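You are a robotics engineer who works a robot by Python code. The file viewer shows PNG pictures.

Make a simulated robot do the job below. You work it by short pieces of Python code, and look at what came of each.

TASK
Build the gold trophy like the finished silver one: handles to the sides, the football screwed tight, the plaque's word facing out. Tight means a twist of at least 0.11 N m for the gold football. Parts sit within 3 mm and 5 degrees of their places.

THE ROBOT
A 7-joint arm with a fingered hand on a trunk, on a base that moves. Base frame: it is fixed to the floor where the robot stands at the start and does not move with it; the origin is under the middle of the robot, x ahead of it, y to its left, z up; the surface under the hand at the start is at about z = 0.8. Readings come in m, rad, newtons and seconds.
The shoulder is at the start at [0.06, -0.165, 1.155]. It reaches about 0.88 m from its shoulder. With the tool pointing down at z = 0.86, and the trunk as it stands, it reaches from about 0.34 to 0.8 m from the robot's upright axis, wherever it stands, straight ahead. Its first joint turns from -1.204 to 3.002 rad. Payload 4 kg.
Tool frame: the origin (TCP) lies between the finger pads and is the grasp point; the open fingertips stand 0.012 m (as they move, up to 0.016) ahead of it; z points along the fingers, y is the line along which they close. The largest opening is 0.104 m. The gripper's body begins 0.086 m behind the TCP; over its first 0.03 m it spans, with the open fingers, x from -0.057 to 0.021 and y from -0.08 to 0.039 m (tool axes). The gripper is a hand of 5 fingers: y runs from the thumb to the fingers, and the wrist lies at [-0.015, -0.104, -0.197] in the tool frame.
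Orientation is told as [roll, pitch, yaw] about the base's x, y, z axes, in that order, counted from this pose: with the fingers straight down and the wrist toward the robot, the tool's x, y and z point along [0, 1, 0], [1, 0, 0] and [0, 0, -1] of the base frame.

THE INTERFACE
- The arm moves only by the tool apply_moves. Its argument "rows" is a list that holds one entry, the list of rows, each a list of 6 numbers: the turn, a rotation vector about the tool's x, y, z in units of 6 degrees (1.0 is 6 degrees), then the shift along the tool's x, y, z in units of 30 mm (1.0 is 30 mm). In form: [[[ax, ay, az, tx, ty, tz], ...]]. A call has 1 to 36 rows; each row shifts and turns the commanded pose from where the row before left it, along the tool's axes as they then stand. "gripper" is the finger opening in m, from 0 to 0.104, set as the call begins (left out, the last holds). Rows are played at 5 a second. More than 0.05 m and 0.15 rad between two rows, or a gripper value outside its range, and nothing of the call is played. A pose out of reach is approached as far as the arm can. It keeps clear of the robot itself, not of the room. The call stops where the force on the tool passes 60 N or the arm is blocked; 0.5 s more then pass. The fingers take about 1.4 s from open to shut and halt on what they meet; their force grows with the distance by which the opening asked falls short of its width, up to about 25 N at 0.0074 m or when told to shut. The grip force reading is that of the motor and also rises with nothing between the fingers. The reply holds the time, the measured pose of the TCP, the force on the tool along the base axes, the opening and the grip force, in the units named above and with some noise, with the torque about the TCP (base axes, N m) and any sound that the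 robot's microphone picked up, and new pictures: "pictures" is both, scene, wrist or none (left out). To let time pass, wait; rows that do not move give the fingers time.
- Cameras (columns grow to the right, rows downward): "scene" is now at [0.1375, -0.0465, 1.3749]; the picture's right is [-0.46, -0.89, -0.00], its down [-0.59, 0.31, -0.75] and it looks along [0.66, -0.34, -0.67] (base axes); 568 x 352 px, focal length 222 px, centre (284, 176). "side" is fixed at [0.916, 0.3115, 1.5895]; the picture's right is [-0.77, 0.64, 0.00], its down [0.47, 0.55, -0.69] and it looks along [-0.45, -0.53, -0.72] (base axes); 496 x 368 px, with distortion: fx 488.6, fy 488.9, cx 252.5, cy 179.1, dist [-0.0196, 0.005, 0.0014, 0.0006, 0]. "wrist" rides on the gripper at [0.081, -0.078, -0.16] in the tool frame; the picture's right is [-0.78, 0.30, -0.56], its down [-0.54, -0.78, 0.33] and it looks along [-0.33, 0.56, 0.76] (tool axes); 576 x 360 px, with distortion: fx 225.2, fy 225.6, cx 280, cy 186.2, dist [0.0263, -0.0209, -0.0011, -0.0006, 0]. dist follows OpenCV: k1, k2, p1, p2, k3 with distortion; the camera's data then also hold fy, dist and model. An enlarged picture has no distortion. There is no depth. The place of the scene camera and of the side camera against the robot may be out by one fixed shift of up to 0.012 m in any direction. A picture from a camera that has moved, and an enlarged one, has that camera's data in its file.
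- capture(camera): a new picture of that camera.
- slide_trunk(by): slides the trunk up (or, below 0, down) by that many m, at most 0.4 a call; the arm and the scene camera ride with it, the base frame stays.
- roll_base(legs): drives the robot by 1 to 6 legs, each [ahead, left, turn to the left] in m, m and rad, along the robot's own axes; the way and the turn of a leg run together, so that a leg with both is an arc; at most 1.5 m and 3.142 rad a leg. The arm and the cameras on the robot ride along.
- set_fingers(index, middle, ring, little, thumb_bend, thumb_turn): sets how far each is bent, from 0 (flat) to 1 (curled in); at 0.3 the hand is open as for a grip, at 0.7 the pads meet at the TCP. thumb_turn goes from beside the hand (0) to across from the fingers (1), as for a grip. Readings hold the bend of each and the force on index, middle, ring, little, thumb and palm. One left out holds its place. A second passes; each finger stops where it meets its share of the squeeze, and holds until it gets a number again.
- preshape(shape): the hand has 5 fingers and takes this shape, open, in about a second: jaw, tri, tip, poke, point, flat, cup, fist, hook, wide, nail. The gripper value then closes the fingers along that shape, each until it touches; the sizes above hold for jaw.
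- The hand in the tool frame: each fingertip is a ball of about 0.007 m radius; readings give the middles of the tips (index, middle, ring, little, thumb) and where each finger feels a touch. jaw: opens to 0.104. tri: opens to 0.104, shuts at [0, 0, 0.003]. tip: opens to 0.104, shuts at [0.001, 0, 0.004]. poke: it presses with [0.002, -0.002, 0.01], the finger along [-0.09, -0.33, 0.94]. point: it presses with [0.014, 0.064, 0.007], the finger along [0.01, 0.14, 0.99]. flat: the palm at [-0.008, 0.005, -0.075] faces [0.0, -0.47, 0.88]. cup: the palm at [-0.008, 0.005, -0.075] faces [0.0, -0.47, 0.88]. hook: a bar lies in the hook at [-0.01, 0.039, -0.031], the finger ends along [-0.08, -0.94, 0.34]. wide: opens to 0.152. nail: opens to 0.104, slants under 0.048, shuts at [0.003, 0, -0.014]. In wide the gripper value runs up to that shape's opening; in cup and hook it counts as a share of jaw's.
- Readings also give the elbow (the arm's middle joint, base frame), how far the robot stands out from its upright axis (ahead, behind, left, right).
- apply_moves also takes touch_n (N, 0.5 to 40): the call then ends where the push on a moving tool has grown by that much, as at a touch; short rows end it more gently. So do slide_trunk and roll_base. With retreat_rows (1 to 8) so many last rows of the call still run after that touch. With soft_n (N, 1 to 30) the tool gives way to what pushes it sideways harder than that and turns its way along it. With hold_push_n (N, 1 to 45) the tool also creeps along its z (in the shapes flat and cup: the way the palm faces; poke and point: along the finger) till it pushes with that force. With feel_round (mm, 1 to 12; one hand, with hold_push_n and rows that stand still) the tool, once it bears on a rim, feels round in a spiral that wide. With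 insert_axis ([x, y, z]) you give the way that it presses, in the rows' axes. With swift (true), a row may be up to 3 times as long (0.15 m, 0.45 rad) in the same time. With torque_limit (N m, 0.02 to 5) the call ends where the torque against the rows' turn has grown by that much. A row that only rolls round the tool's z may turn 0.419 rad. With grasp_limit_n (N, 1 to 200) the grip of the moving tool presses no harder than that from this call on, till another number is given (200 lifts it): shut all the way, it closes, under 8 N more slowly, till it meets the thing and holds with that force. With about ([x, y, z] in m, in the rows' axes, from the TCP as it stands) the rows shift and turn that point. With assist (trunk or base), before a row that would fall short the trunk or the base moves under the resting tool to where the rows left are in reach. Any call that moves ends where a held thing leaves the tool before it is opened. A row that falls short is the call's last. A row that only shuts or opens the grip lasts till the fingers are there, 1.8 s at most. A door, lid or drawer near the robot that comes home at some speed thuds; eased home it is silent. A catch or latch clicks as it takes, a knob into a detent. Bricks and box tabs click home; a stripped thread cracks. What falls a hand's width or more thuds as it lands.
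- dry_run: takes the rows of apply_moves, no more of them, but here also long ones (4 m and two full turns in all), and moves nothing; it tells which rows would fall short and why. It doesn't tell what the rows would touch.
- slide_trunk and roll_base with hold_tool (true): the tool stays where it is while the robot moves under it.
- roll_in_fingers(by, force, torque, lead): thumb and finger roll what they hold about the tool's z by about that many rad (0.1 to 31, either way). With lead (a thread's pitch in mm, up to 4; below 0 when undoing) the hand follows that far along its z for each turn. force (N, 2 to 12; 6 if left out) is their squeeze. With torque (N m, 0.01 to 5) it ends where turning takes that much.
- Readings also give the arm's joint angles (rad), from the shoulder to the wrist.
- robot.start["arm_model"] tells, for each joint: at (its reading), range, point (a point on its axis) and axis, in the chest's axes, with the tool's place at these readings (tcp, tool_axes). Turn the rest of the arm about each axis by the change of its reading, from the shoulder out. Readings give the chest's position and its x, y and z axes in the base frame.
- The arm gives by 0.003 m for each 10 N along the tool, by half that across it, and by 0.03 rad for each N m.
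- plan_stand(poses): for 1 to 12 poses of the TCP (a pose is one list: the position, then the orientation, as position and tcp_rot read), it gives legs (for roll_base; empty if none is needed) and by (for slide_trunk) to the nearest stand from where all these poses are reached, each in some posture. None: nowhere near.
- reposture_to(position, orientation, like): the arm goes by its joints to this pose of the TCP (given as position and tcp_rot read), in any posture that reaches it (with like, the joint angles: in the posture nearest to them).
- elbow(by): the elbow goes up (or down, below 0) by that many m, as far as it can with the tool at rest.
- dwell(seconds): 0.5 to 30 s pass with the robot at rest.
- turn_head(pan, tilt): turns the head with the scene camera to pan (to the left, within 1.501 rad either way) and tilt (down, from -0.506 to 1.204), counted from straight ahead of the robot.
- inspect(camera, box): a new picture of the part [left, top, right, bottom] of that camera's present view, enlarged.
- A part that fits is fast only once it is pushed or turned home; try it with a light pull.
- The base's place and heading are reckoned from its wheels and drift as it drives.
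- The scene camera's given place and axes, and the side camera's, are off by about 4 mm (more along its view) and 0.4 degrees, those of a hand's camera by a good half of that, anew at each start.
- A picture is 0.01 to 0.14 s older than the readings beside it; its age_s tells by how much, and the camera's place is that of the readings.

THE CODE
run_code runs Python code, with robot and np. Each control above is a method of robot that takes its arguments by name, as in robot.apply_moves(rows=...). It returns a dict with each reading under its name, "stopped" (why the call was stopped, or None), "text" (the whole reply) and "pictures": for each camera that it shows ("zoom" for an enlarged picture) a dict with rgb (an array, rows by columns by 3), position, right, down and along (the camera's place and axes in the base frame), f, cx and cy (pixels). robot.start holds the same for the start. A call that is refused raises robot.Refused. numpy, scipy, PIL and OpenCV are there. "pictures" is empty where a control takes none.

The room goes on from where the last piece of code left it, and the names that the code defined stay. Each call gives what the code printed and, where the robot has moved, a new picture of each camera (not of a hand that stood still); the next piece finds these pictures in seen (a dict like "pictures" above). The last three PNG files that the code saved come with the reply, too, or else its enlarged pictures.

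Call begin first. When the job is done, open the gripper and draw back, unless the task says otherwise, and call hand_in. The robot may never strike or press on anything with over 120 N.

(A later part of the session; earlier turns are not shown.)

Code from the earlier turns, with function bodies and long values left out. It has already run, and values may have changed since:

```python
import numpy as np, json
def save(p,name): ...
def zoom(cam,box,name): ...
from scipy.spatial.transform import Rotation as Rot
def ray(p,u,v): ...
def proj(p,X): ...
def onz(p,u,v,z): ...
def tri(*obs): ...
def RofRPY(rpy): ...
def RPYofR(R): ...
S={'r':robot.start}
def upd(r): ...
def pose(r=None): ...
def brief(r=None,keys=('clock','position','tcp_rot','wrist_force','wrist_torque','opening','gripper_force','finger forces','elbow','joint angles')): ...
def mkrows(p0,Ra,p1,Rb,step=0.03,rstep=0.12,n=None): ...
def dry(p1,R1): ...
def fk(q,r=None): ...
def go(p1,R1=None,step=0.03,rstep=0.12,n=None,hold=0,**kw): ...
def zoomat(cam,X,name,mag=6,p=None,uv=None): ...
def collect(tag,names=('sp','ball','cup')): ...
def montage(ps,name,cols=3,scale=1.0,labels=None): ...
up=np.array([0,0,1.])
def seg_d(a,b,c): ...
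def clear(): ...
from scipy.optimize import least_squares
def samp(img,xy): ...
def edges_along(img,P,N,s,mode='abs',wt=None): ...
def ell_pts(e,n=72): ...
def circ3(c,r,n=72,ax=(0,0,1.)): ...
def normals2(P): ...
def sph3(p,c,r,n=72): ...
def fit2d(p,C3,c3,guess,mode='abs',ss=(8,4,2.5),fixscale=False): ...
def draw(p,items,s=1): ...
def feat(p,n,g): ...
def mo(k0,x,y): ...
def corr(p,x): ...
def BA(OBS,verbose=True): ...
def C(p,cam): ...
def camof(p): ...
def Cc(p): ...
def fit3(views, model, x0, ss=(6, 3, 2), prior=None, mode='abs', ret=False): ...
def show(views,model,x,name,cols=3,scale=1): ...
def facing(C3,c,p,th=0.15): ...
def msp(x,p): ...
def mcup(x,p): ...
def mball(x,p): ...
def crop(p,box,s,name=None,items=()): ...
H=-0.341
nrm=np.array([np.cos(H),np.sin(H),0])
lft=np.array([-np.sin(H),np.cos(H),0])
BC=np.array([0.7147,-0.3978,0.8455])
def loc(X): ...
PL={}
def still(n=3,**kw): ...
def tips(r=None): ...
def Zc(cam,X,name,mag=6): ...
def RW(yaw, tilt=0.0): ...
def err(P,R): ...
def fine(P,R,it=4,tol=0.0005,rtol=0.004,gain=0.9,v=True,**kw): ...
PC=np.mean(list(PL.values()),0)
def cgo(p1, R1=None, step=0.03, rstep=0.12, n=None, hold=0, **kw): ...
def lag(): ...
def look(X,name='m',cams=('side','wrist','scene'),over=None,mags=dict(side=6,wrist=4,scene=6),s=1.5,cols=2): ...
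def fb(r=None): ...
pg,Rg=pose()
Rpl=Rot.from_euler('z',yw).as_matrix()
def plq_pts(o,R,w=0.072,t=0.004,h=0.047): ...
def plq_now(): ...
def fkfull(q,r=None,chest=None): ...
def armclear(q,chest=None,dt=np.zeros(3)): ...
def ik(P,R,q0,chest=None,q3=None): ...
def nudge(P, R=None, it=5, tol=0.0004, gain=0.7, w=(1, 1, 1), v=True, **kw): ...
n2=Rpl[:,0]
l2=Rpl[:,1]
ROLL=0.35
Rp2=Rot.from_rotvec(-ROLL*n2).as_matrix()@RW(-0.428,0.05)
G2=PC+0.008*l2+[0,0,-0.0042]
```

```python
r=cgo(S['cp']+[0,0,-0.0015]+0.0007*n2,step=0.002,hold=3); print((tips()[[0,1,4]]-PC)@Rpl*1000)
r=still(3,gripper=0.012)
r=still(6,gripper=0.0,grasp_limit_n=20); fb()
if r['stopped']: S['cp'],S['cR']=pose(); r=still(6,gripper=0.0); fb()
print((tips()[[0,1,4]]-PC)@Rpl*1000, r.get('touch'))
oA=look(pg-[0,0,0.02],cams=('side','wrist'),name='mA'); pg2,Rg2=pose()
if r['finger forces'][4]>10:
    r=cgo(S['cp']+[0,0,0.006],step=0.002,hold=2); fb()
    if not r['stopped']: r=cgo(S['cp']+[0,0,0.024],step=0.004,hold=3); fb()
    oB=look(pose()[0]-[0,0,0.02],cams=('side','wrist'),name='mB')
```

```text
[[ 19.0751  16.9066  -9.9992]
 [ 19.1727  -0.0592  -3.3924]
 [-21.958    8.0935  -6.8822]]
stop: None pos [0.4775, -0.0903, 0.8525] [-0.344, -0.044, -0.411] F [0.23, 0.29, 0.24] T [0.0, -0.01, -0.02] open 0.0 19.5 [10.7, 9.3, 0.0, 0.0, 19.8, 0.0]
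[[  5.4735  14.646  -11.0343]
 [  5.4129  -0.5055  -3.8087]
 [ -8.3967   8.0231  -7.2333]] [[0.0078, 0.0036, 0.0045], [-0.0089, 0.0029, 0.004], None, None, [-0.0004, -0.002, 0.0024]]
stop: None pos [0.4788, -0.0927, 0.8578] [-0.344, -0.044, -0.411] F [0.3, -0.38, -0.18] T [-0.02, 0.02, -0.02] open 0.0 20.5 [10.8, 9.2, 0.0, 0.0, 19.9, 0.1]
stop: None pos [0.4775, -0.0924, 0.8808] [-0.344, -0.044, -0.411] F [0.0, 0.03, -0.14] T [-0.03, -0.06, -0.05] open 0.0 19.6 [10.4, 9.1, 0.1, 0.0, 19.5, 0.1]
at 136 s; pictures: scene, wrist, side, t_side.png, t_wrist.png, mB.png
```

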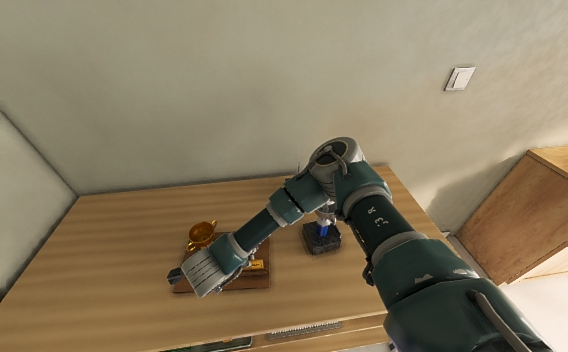

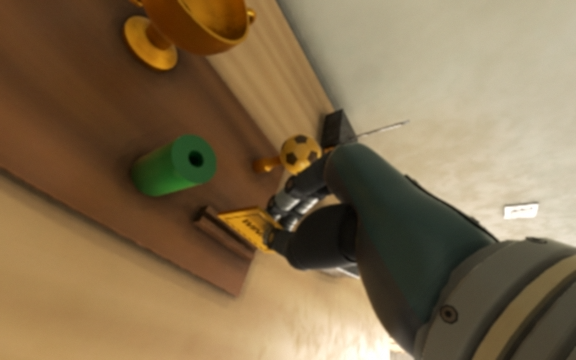

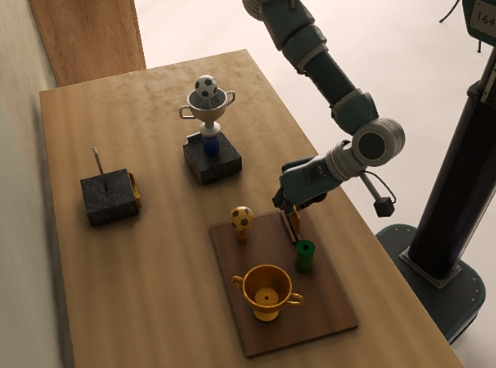

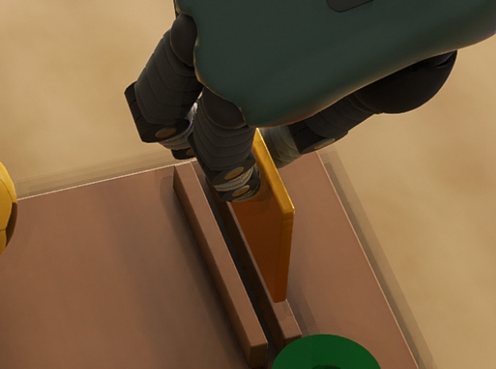

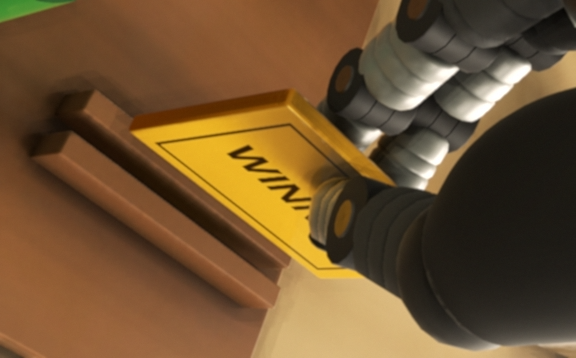

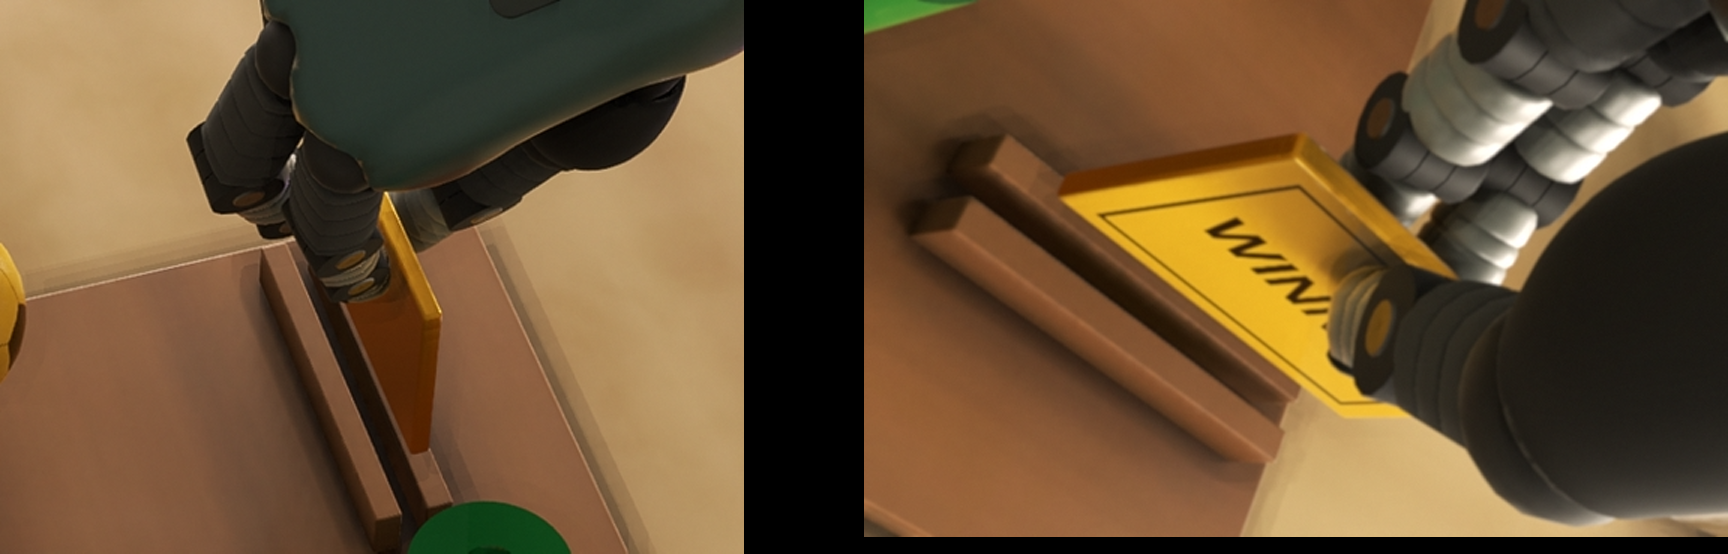

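```python
S['pl_t']=Rg2.T@(PC+0.002*l2-0.001*n2-pg2); S['pl_R']=Rg2.T@Rpl
def cl():
    q=np.array(S['r']['joint angles']); dt=pose()[0]-fkfull(q)[2]
    print('clear',np.round(np.array(armclear(q,dt=dt))*1000),'q',q,'chest z',S['r']['chest position'][2])
def toolfor(o,Rw):
    R=Rw@S['pl_R'].T; return o-R@S['pl_t'],R
RB=Rot.from_euler('z',H).as_matrix()
r=upd(robot.slide_trunk(by=0.09)); S['cp'],S['cR']=pose(); fb(); cl()
r=cgo(S['cp']+[0,0,0.08],step=0.02); fb(); cl()
P,R=toolfor(BC-0.056*nrm+0.20*up,RB)
r=cgo(P,R,step=0.02,hold=1); fb(); cl()
```

```text
stop: None pos [0.4772, -0.0921, 0.9687] [-0.344, -0.044, -0.411] F [0.5, -0.2, -0.3] T [-0.01, 0.0, 0.02] open 0.0 19.5 [10.4, 9.1, 0.0, 0.0, 19.5, 0.1]
clear [312. 279. 248. 224. 230. 251.] q [ 1.45   0.387 -2.079  1.873 -2.358  1.686 -1.155] chest z 1.3588
stop: None pos [0.4779, -0.0911, 1.048] [-0.349, -0.042, -0.413] F [0.7, 0.4, 0.1] T [0.01, 0.0, -0.01] open 0.0 20.1 [10.5, 9.1, 0.0, 0.1, 19.6, 0.1]
clear [354. 319. 292. 268. 272. 287.] q [ 1.595  0.433 -1.99   1.99  -2.222  1.777 -1.211] chest z 1.3587
stop: None pos [0.6657, -0.3727, 1.0428] [-0.344, -0.042, -0.326] F [-0.3, 0.0, -0.3] T [-0.02, -0.02, -0.02] open 0.0 19.9 [11.8, 8.5, 0.0, 0.0, 20.4, 0.0]
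clear [162. 177. 189. 208. 302. 144.] q [ 1.634  0.82  -2.079  1.351 -2.283  1.018 -2.005] chest z 1.3574
at 143 s; pictures: scene, wrist, side
```

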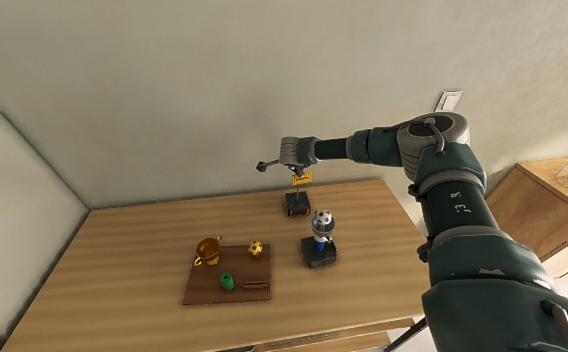

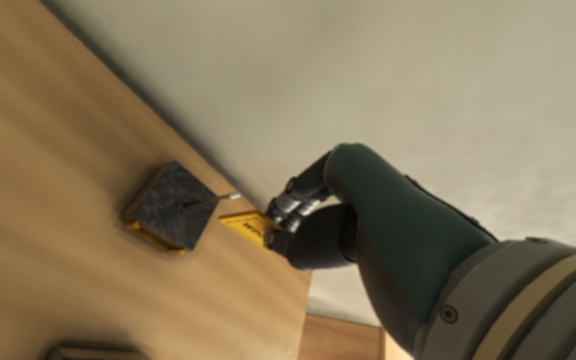

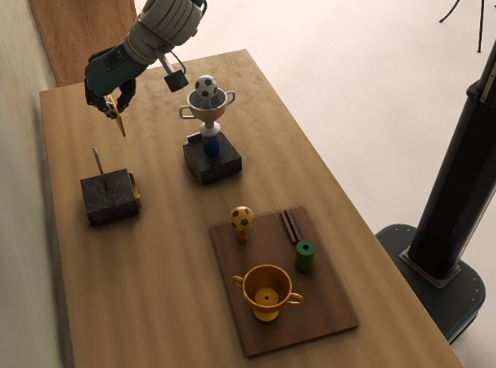

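```python
P,R=toolfor(BC-0.056*nrm+0.12*up,RB)
r=cgo(P,R,step=0.012,hold=1,touch_n=3); fb(); cl()
if not r['stopped']:
    P,R=toolfor(BC-0.056*nrm+0.068*up,RB)
    r=cgo(P,R,step=0.006,hold=3,touch_n=3); fb(); cl()
print(r['fingertips'])
def W(n,l,z): return BC+(n*nrm+l*lft+z*up)/1000
HP=np.array([W(n,s*l,z) for s in(1,-1) for n,l,z in[(-58.5,40,-4),(-58.5,32,-4),(-55.5,32,-4),(-55.5,36.7,-4),(-50,36.7,-4),(-50,40,-4),(-58.5,40,-35.5),(-50,50,0)]])
def plq_pts(o,R,w=0.072,t=0.004,h=0.045):
    return np.array([o+R@[sx*t/2,sy*w/2,-sz*h] for sz in(0,1) for sx in(-1,1) for sy in(1,-1)])
ov=lambda p:[(proj(p,plq_pts(*plq_now())),(0,255,255)),(proj(p,HP),(255,0,255))]
o=look(W(-55,0,15),over=ov,mags=dict(side=5,wrist=3.2,scene=6))
```

```text
stop: None pos [0.6639, -0.3718, 0.9643] [-0.344, -0.042, -0.326] F [0.8, 0.0, 0.1] T [-0.03, -0.01, 0.0] open 0.0 19.8 [11.7, 8.6, 0.0, 0.0, 20.4, 0.1]
clear [ 98. 110. 123. 149. 257.  89.] q [ 1.475  0.749 -2.089  1.225 -2.37   0.915 -1.899] chest z 1.3574
stop: None pos [0.6635, -0.373, 0.9122] [-0.344, -0.042, -0.326] F [0.1, -0.09, -0.08] T [0.01, -0.01, -0.01] open 0.0 20.0 [10.1, 9.4, 0.0, 0.0, 19.2, 0.0]
clear [ 62.  70.  79. 108. 225.  55.] q [ 1.365  0.686 -2.091  1.103 -2.417  0.838 -1.841] chest z 1.3574
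[[0.0068, 0.006, 0.0035], [-0.0101, 0.0066, 0.0022], [-0.0249, -0.0044, -0.0643], [-0.0373, -0.0062, -0.0699], [-0.0008, -0.0065, 0.0028]]
at 150 s; pictures: scene, wrist, side, t_wrist.png, t_scene.png, m.png
```

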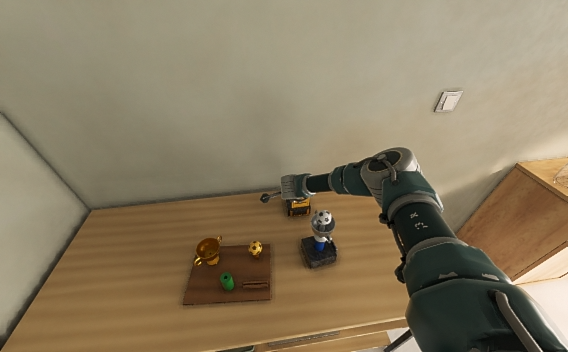

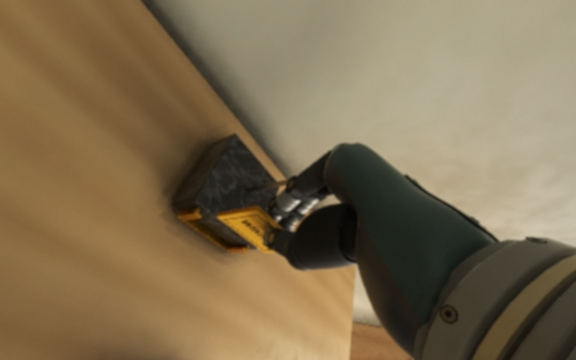

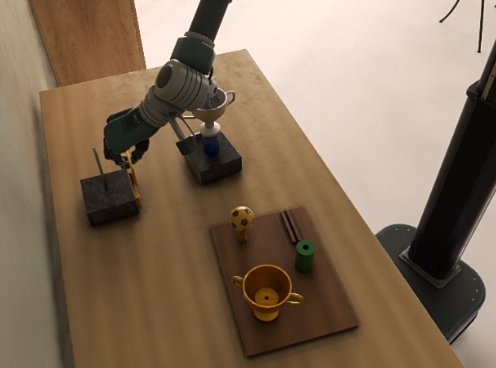

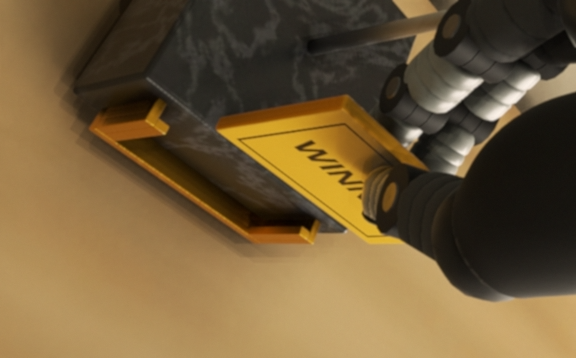

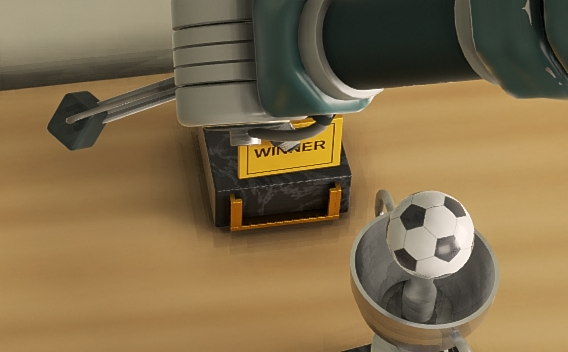

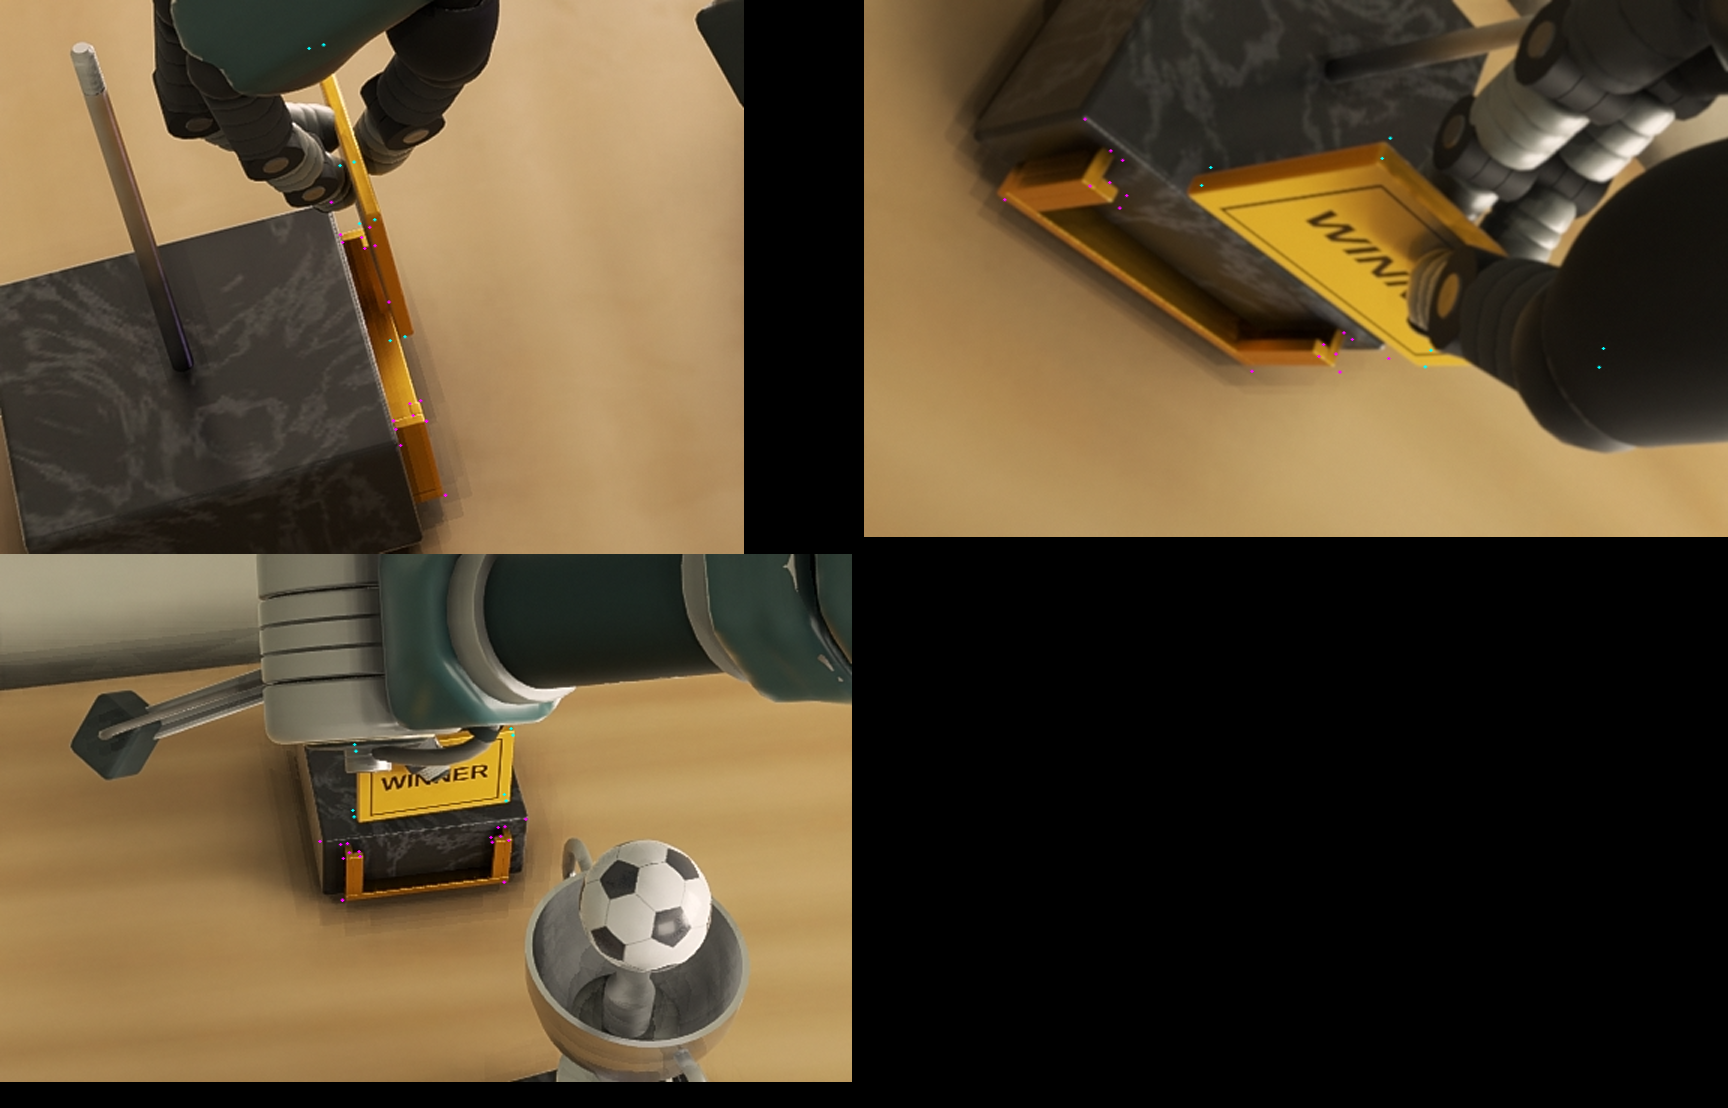

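```python
def segpts(p,A,B,n=10,t0=0.08,t1=0.92):
    t=np.linspace(t0,t1,n)[:,None]; X=A+(B-A)*t; P=proj(p,X); d=proj(p,B)-proj(p,A); d/=np.linalg.norm(d)
    return P,np.tile([d[1],-d[0]],(n,1))
def shiftp(p,s):
    q=dict(p); q['cx']=p['cx']+s[0]; q['cy']=p['cy']+s[1]; return q
def fitsegs(views,model,x0,prior,ss=(5,3,1.5),xs=1e-3):
    # model(x,name,p)->(p',[(A,B,n,t0,t1)])
    x=np.array(x0,float); x0=x.copy()
    def pts(x,k):
        q,segs=model(x,k,views[k]); o=[segpts(q,*s) for s in segs]; return np.concatenate([a for a,b in o]),np.concatenate([b for a,b in o])
    for s in ss:
        D={}
        for k,p in views.items():
            P,N=pts(x,k); E,m=edges_along(p['rgb'],P,N,s,wt=1.0); Hh,Ww=p['rgb'].shape[:2]
            ok=(P[:,0]>2)&(P[:,0]<Ww-2)&(P[:,1]>2)&(P[:,1]<Hh-2); D[k]=(E,N,np.clip(m/np.median(m),0,1)*ok)
        f=lambda x: np.concatenate([D[k][2]*np.sum((pts(x,k)[0]-D[k][0])*D[k][1],1) for k in views]+[(x-x0)/np.array(prior)])
        x=least_squares(f,x,loss='cauchy',f_scale=0.7,x_scale=xs).x
    return x,float(np.median(np.abs(f(x)))),{k:pts(x,k)[0] for k in views}
def holder_segs(k):
    sg=lambda a,b,n=8,t0=0.08,t1=0.92:(W(*a),W(*b),n,t0,t1)
    if k=='scene': return [sg((-58.5,s*l,-4),(-58.5,s*l,-31)) for s in(1,-1) for l in(40,32)]+[sg((-58.5,40,-35.5),(-58.5,-40,-35.5),16),sg((-50,-50,0),(-50,-50,-41)),sg((-50,50,-41),(-50,50,0),4)]
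    if k=='side': return [sg((50,-50,0),(-50,-50,0),10,0.2,0.8),sg((50,50,0),(50,-50,0),10,0.4),sg((-58.5,40,-4),(-58.5,40,-35.5),8),sg((-58.5,40,-4),(-50,40,-4),4),sg((-58.5,40,-35.5),(-50,40,-35.5),4),sg((-50,50,0),(-50,50,-41),6,0.5),sg((-50,50,0),(-50,-50,0),10,0.2,0.6)]
    if k=='wrist': return [sg((-58.5,40,-35.5),(-58.5,-40,-35.5),14),sg((-58.5,-40,-4),(-58.5,-40,-35.5),8),sg((-58.5,32,-4),(-58.5,32,-31),8,0.08,0.6),sg((-50,40,-4),(-50,40,-35),8),sg((-58.5,40,-35.5),(-50,40,-35.5),4),sg((-50,50,-41),(50,50,-41),8,0.05,0.5)]
def regist(o,s0=None):
    out={};Ps={}
    for k,p in o.items():
        x,e,P=fitsegs({k:p},lambda x,k,p:(shiftp(p,x),holder_segs(k)),s0[k] if s0 else [0,0],[30,30],ss=(5,3,1.5),xs=1); out[k]=shiftp(p,x); Ps[k]=P[k]; print(k,np.round(x,1),round(e,2),end='; ')
    print(); return out,Ps
def plq_model(o0,R0_,which):
    def m(x,k,p):
        R=Rot.from_rotvec(x[3:6]).as_matrix()@R0_; o=o0+x[:3]; w,t,h=0.072,0.004,x[6]
        c=lambda sx,sy,sz:o+R@[sx*t/2,sy*w/2,-sz*h]
        return p,[(c(*a),c(*b),n,t0,t1) for a,b,n,t0,t1 in which[k]]
    return m
WH=dict(scene=[((-1,1,1),(-1,-1,1),16,.05,.95),((-1,1,1),(-1,1,0),8,.05,.6),((-1,-1,1),(-1,-1,0),10,.05,.9)],
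        wrist=[((-1,1,1),(-1,-1,1),16,.05,.95),((-1,1,1),(-1,1,0),10,.05,.9),((1,1,1),(1,1,0),10,.05,.9),((-1,-1,1),(-1,-1,0),5,.05,.25),((1,1,0),(1,-1,0),8,.05,.5),((1,1,1),(-1,1,1),3,.25,.75)],
        side=[((-1,1,0),(-1,1,1),10,.1,.95),((1,1,0),(1,1,1),10,.1,.95),((-1,1,0),(-1,-1,0),12,.05,.75),((1,1,0),(1,-1,0),10,.3,.75),((-1,1,1),(1,1,1),3,.25,.75),((-1,1,0),(1,1,0),3,.25,.75)])
def measure_plq(o,x0=None,s0=None,ss=(6,3,1.5),hp=0.002,WH=WH,name='m'):
    v,Ps=regist(o,s0); o0,R0_=plq_now()
    x,e,P=fitsegs(v,plq_model(o0,R0_,WH),x0 if x0 is not None else [0,0,0,0,0,0,S.get('h',0.045)],[0.01]*3+[0.1]*3+[hp],ss=ss)
    R=Rot.from_rotvec(x[3:6]).as_matrix()@R0_; oo=o0+x[:3]; Q=plq_pts(oo,R,h=x[6])
    print('res',round(e,2),'h',x[6],'rot(n,l,z) mrad',np.round(Rot.from_matrix(RB.T@R).as_rotvec()*1000))
    print('top c',np.round(loc(oo),1),'bottom L',np.round(loc((Q[4]+Q[6])/2),1),'bottom R',np.round(loc((Q[5]+Q[7])/2),1))
    montage([draw(v[k],[(Ps[k],(255,0,255)),(P[k],(0,255,255))],1.5) for k in v],name,cols=2)
    return oo,R,x[6]
oo,Rq,hh=measure_plq(o,x0=list(-0.002*nrm-0.0015*lft)+[0,0,0,0.045],s0=dict(side=[-1,0],wrist=[-4,-4],scene=[2,0]))
```

```text
side [-1.1  0.3] 0.1; wrist [-5.3 -4. ] 0.03; scene [ 2.3 -3.8] 0.22; 
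res 0.17 h 0.047414706128852964 rot(n,l,z) mrad [ 1. 19. 31.]
top c [-57.7  -0.8  72.1] bottom L [-59.7  35.2  24.8] bottom R [-57.5 -36.7  24.7]
at 150 s; pictures: m.png
```

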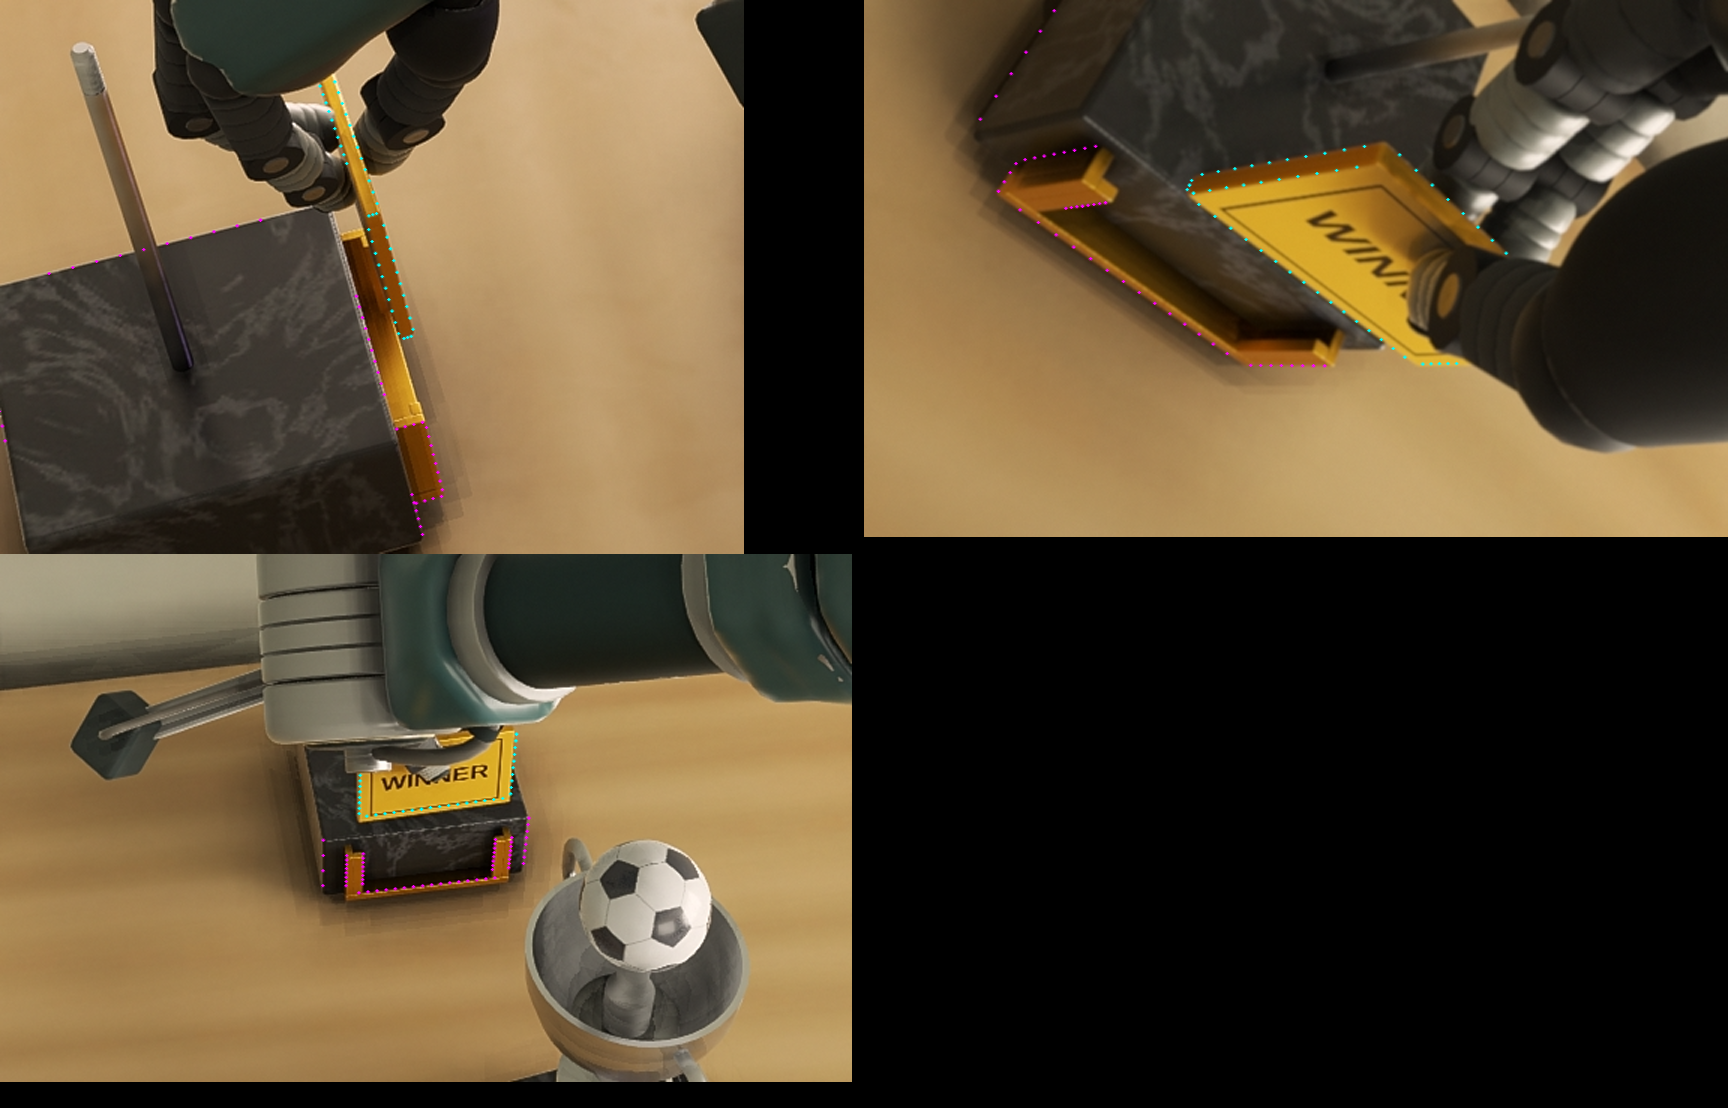

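```python
_hs=holder_segs
def holder_segs(k):
    s=_hs(k)
    if k=='scene': s=s+[(W(-58.5,30,-31.3),W(-58.5,-30,-31.3),10,.05,.95)] if False else s
    return s
def regist(o,s0=None):
    out={};Ps={}
    for k,p in o.items():
        x,e,P=fitsegs({k:p},lambda x,k,p:(shiftp(p,x),holder_segs(k)),s0[k] if s0 else [0,0],[30,30],ss=(2.5,1.5) if k=='scene' else (5,3,1.5),xs=1); out[k]=shiftp(p,x); Ps[k]=P[k]; S.setdefault('s0',{})[k]=x; print(k,np.round(x,1),round(e,2),end='; ')
    print(); return out,Ps
oo,Rq,hh=measure_plq(o,x0=list(-0.002*nrm-0.001*lft+0.001*up)+[0,0,0.02,0.046],s0=dict(side=[-1,0],wrist=[-5,-4],scene=[2.3,0.5]),ss=(4,2.5,1.5))
```

```text
side [-1.1  0.3] 0.1; wrist [-5.3 -4. ] 0.01; scene [2.2 0.2] 0.01; 
res 0.21 h 0.047220152759095885 rot(n,l,z) mrad [-5. 17. 27.]
top c [-57.9  -0.6  72.5] bottom L [-59.7  35.2  25.1] bottom R [-57.7 -36.8  25.4]
at 150 s; pictures: m.png
```

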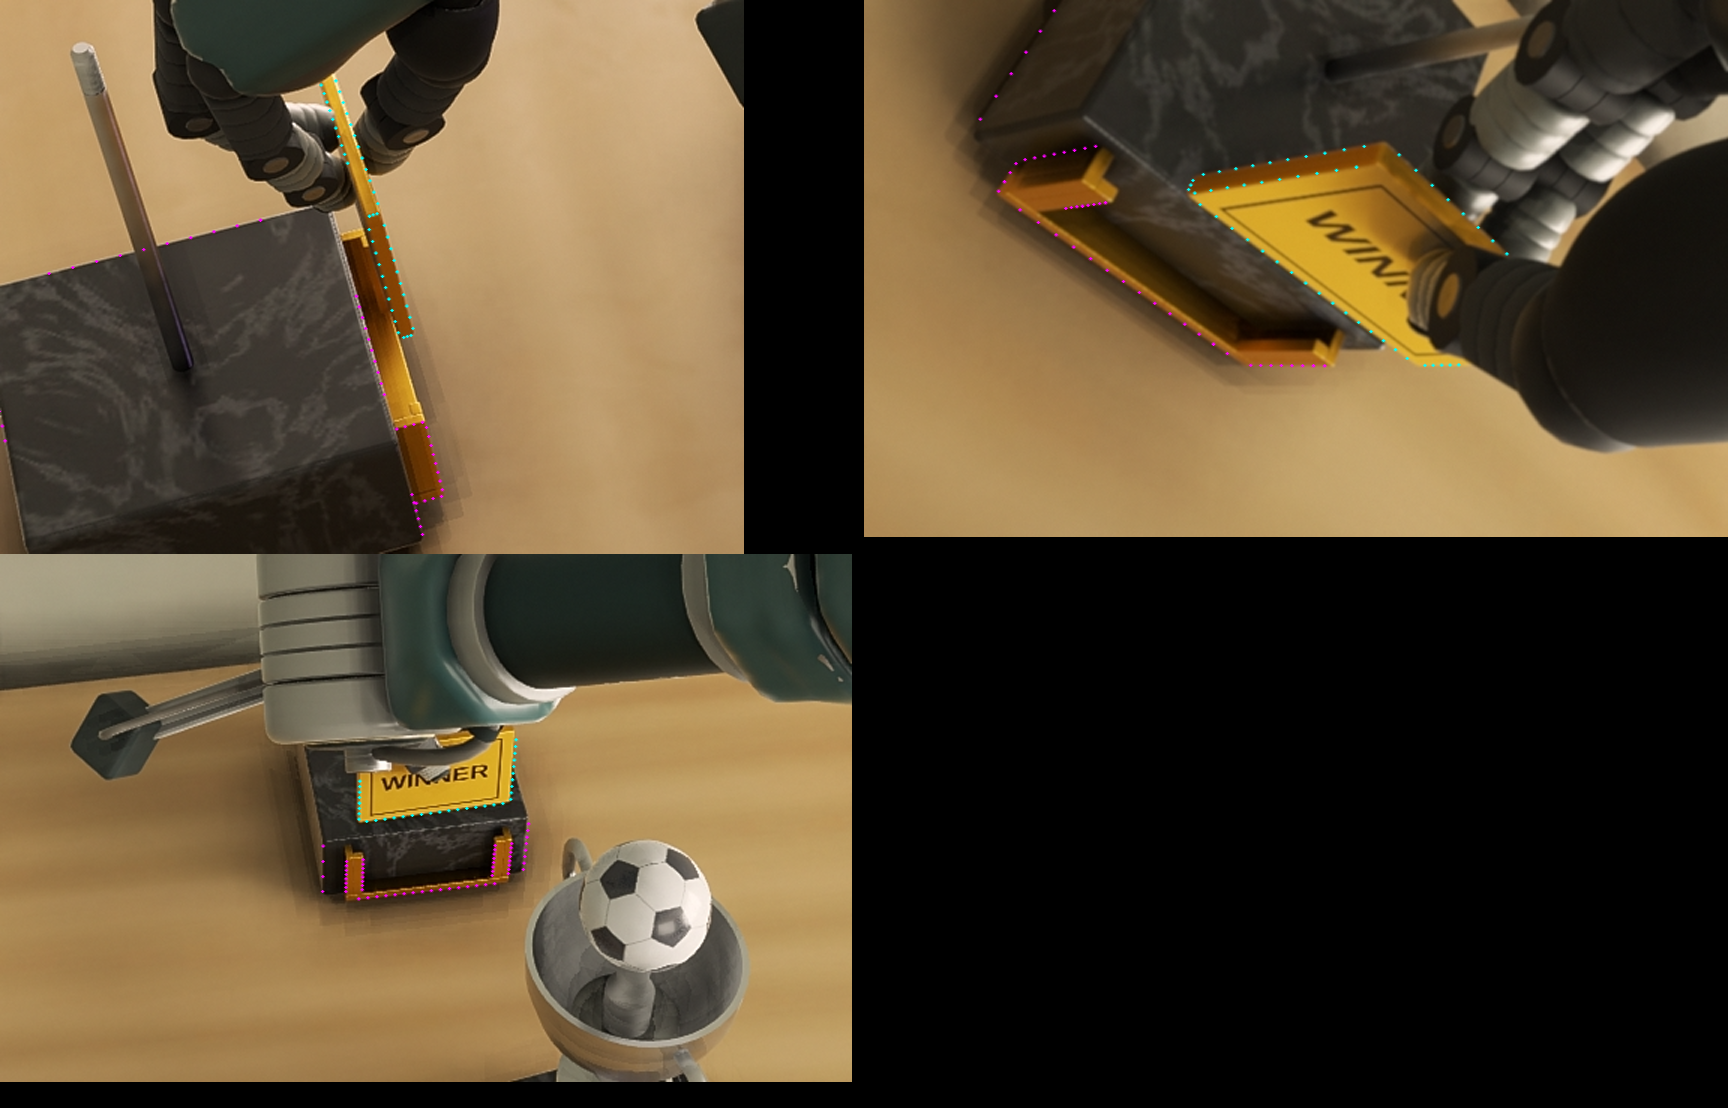

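```python
def set_inhand(oo,Rq):
    p,R=pose(); S['pl_t']=R.T@(oo-p); S['pl_R']=R.T@Rq
S['h']=0.047; set_inhand(oo,Rq)
P,R=toolfor(W(-53.5,0,47+4),RB)
r=cgo(P,R,step=0.003,rstep=0.008,hold=3,touch_n=2.5); fb(); cl(); print(np.round(lag(),1))
def mp(s0=None):
    o=look(W(-55,0,5),mags=dict(side=6,wrist=3.5,scene=6),name='tmp')
    k=dict(side=6/5,wrist=3.5/3.2,scene=1)
    oo,Rq,hh=measure_plq(o,s0=s0 or S['s0'],ss=(4,2.5,1.5),hp=0.0003); set_inhand(oo,Rq); S['o']=o
    return oo,Rq
mp();
```

```text
stop: None pos [0.6686, -0.3747, 0.8937] [-0.344, -0.054, -0.354] F [0.05, 0.24, -0.33] T [0.01, 0.02, 0.01] open 0.0 19.8 [9.0, 12.1, 0.1, 0.0, 21.1, 0.0]
clear [ 58.  59.  66.  91. 209.  51.] q [ 1.314  0.637 -2.084  1.012 -2.423  0.815 -1.812] chest z 1.3574
[ 0.5 -0.7  2.9 -3.   5.9 -1.2]
side [-1.3  0.4] 0.18; wrist [-6.2 -3.5] 0.05; scene [2.2 0.3] 0.1; 
res 0.21 h 0.04756765489397875 rot(n,l,z) mrad [-34.   4. -12.]
top c [-52.4  -0.5  53.9] bottom L [-52.1  33.8   5.1] bottom R [-53.  -38.1   7.6]
at 152 s; pictures: scene, wrist, side, t_scene.png, tmp.png, m.png
```

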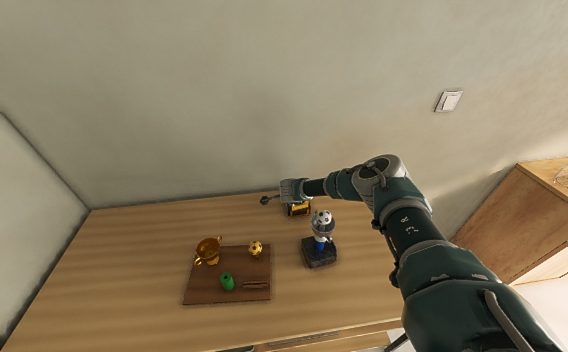

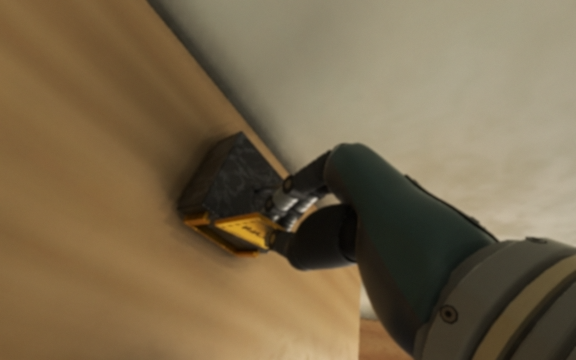

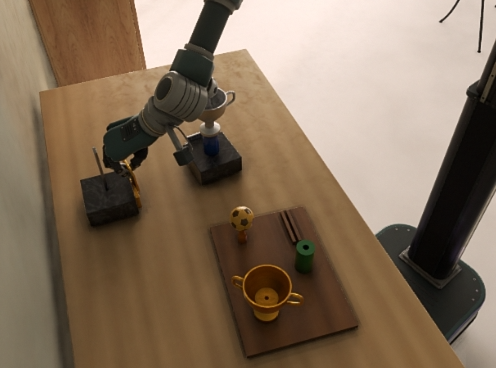

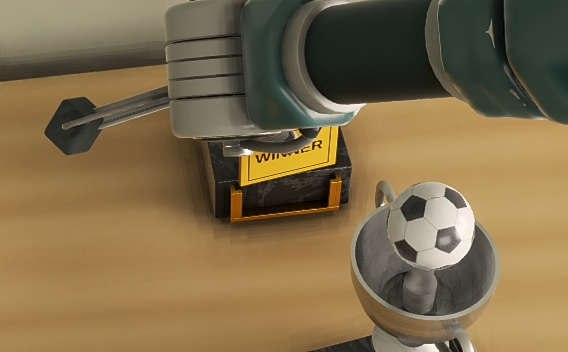

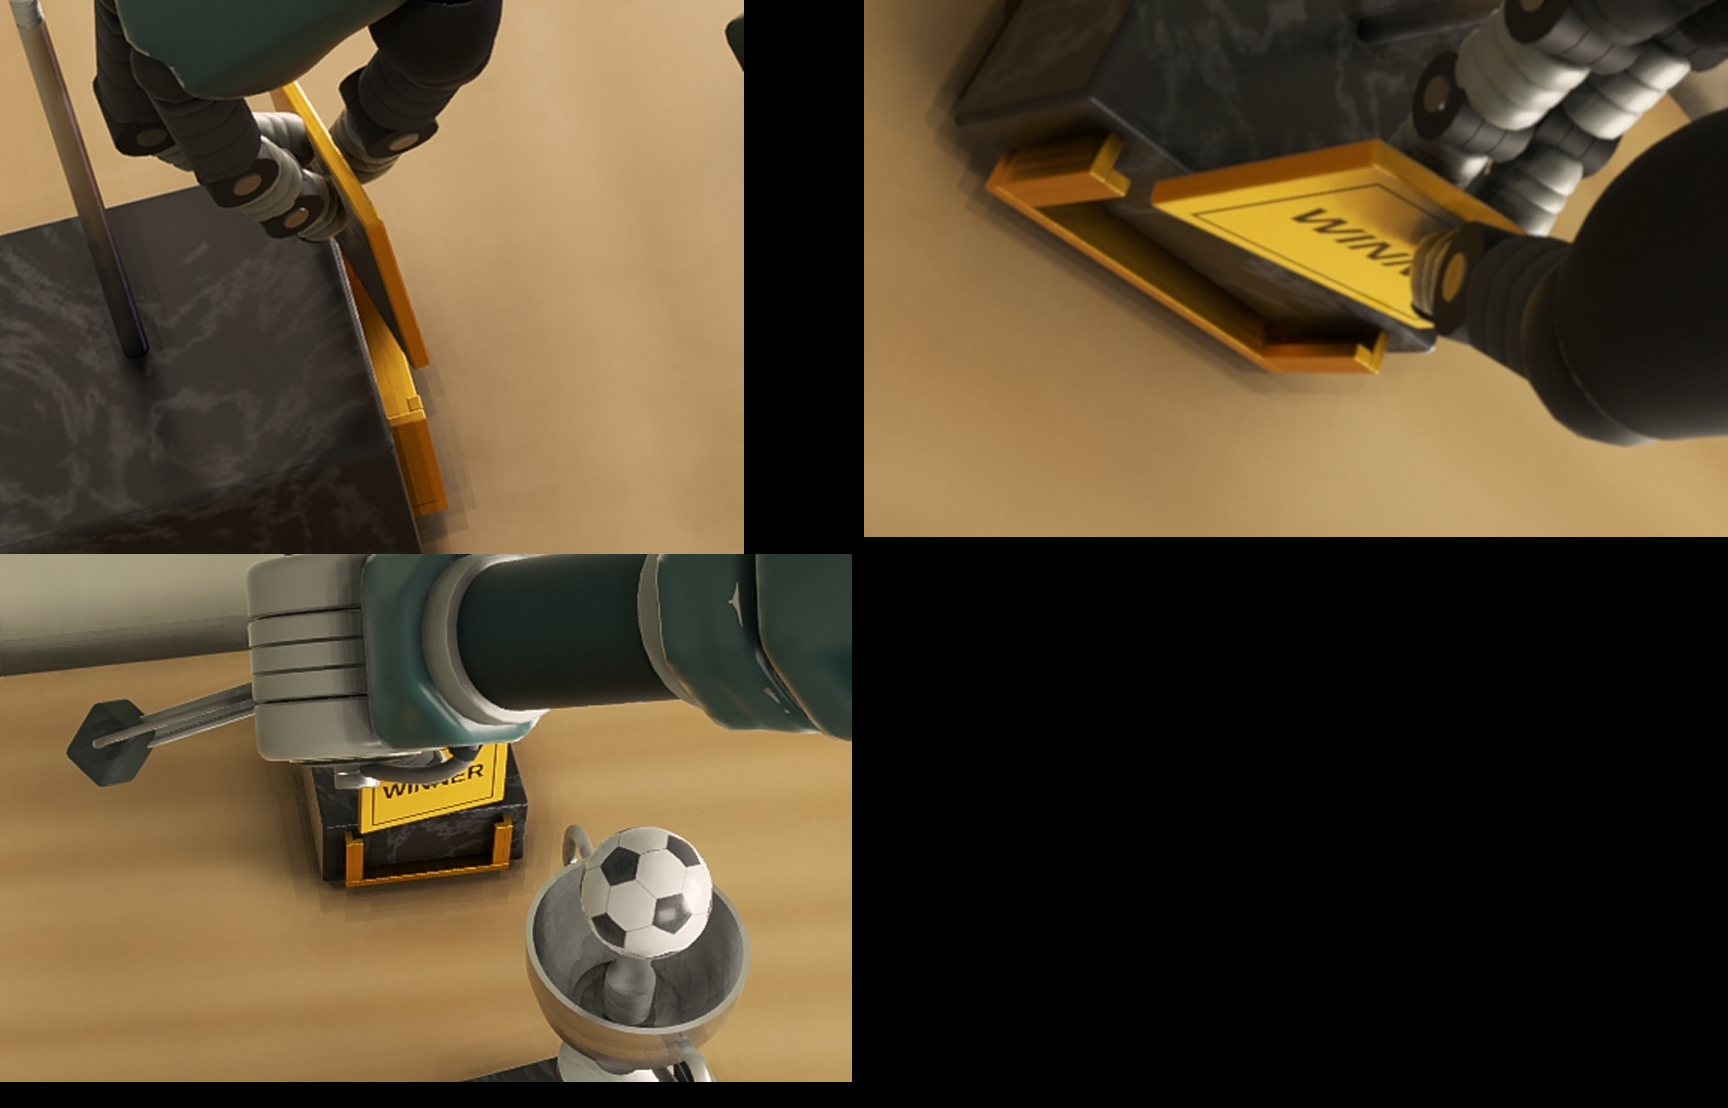

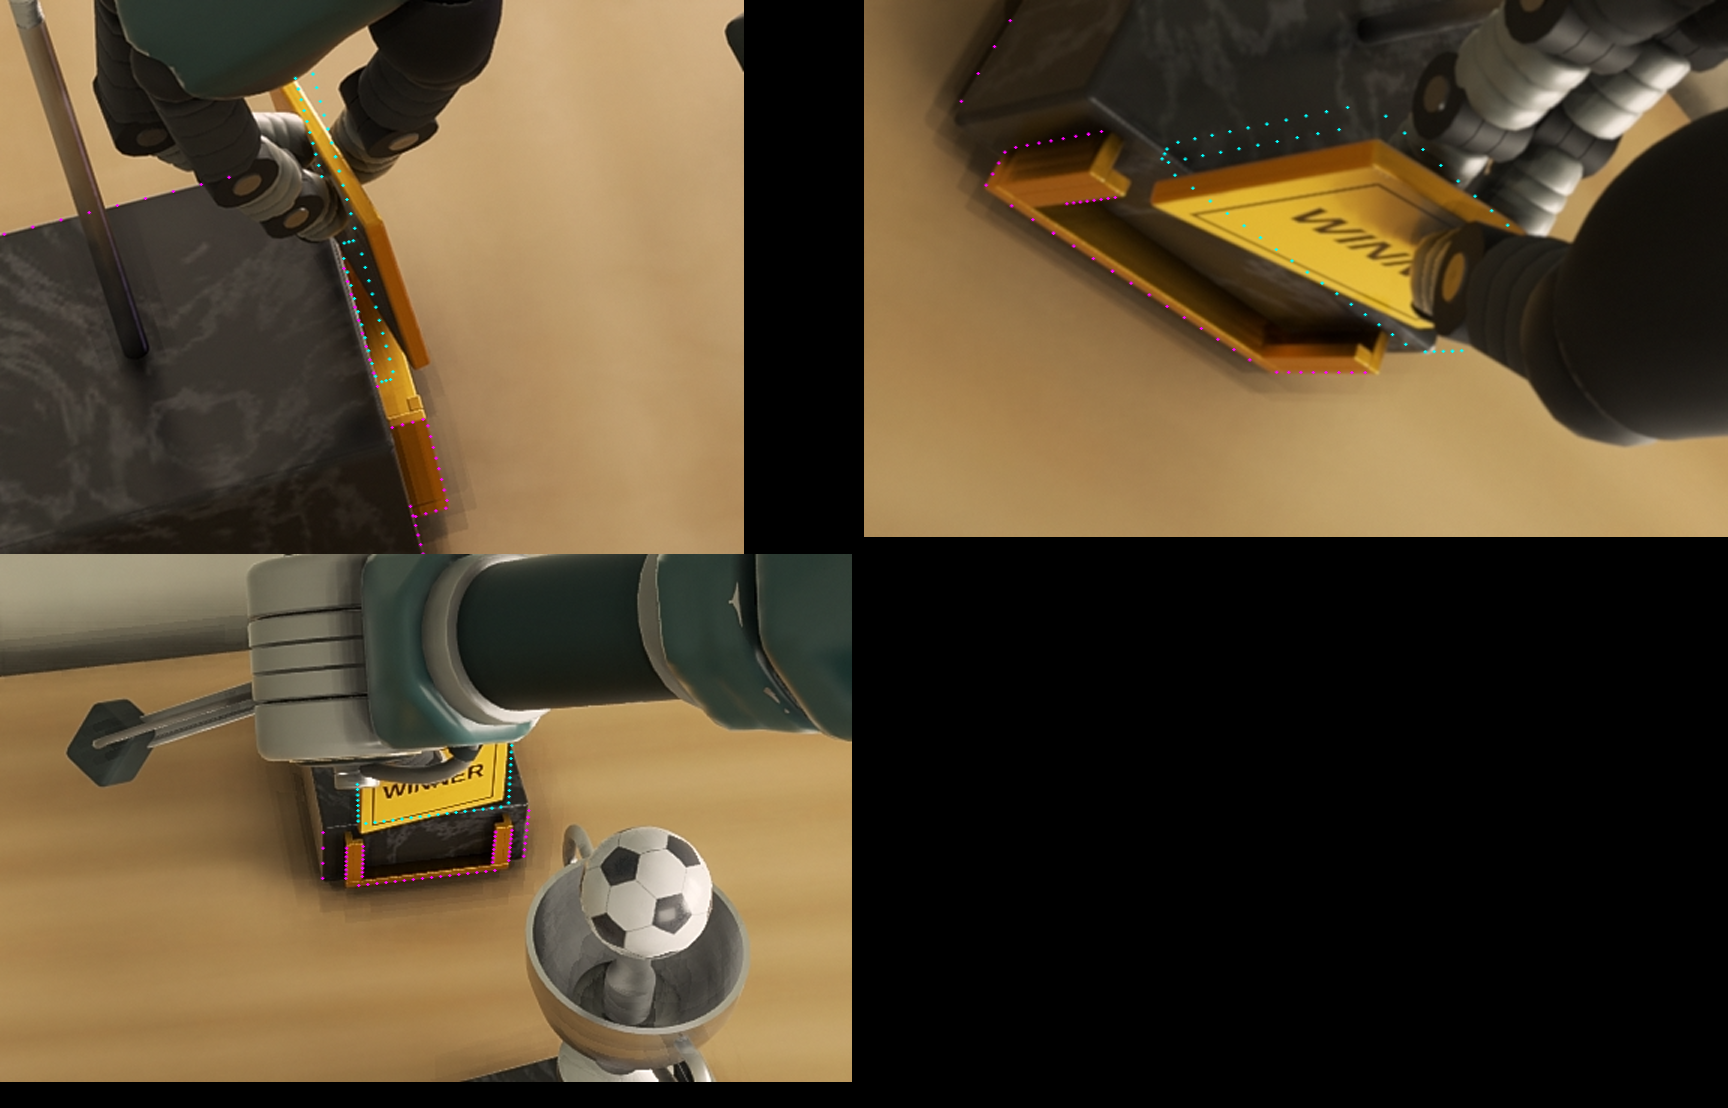

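```python
print(S['r']['text'])
o=S['o']
montage([crop(o['wrist'],[170,60,480,260],3),crop(o['side'],[160,30,320,260],3)],'m',cols=2)
```

```text
clock: 152.1
position: [0.6686, -0.3747, 0.8937]
tcp_rot: [-0.344, -0.054, -0.354]
wrist_force: [0.1, 0.0, 0.2]
mean force: [0.05, 0.24, -0.33]
wrist_torque: [0.01, 0.02, 0.01]
opening: 0.0
gripper_force: 19.8
shape: tri
bend: [0.7, 0.7, 1.0, 1.0, 0.7, 1.0]
finger forces: [9.0, 12.1, 0.1, 0.0, 21.1, 0.0]
fingertips: [[0.0101, 0.0047, 0.0034], [-0.0132, 0.0084, 0.0045], [-0.0249, -0.0044, -0.0643], [-0.0373, -0.0062, -0.0699], [-0.0041, -0.0067, 0.0031]]
touch: [[0.0088, -0.0002, 0.0032], [-0.0122, 0.0031, 0.0038], -, -, [-0.0028, -0.0018, 0.0029]]
joint angles: [1.314, 0.637, -2.084, 1.012, -2.423, 0.815, -1.812]
elbow: [0.3311, -0.3542, 1.2764]
joints allow a turn about the tool's z of: [0.873, -0.524]
trunk travel left (down, up): [-0.853, 0.057]
robot x, y, heading: [0.0029, -0.0022, -0.003]
stands out: [0.715, 0.24, 0.24, 0.433]
chest position: [0.0038, -0.0039, 1.3574]
chest axes: [[1.0, 0.0, -0.0032], [0.0, 1.0, 0.003], [0.0032, -0.003, 1.0]]
head pan, tilt: [-0.48, 0.724]
at 152 s; pictures: m.png
```

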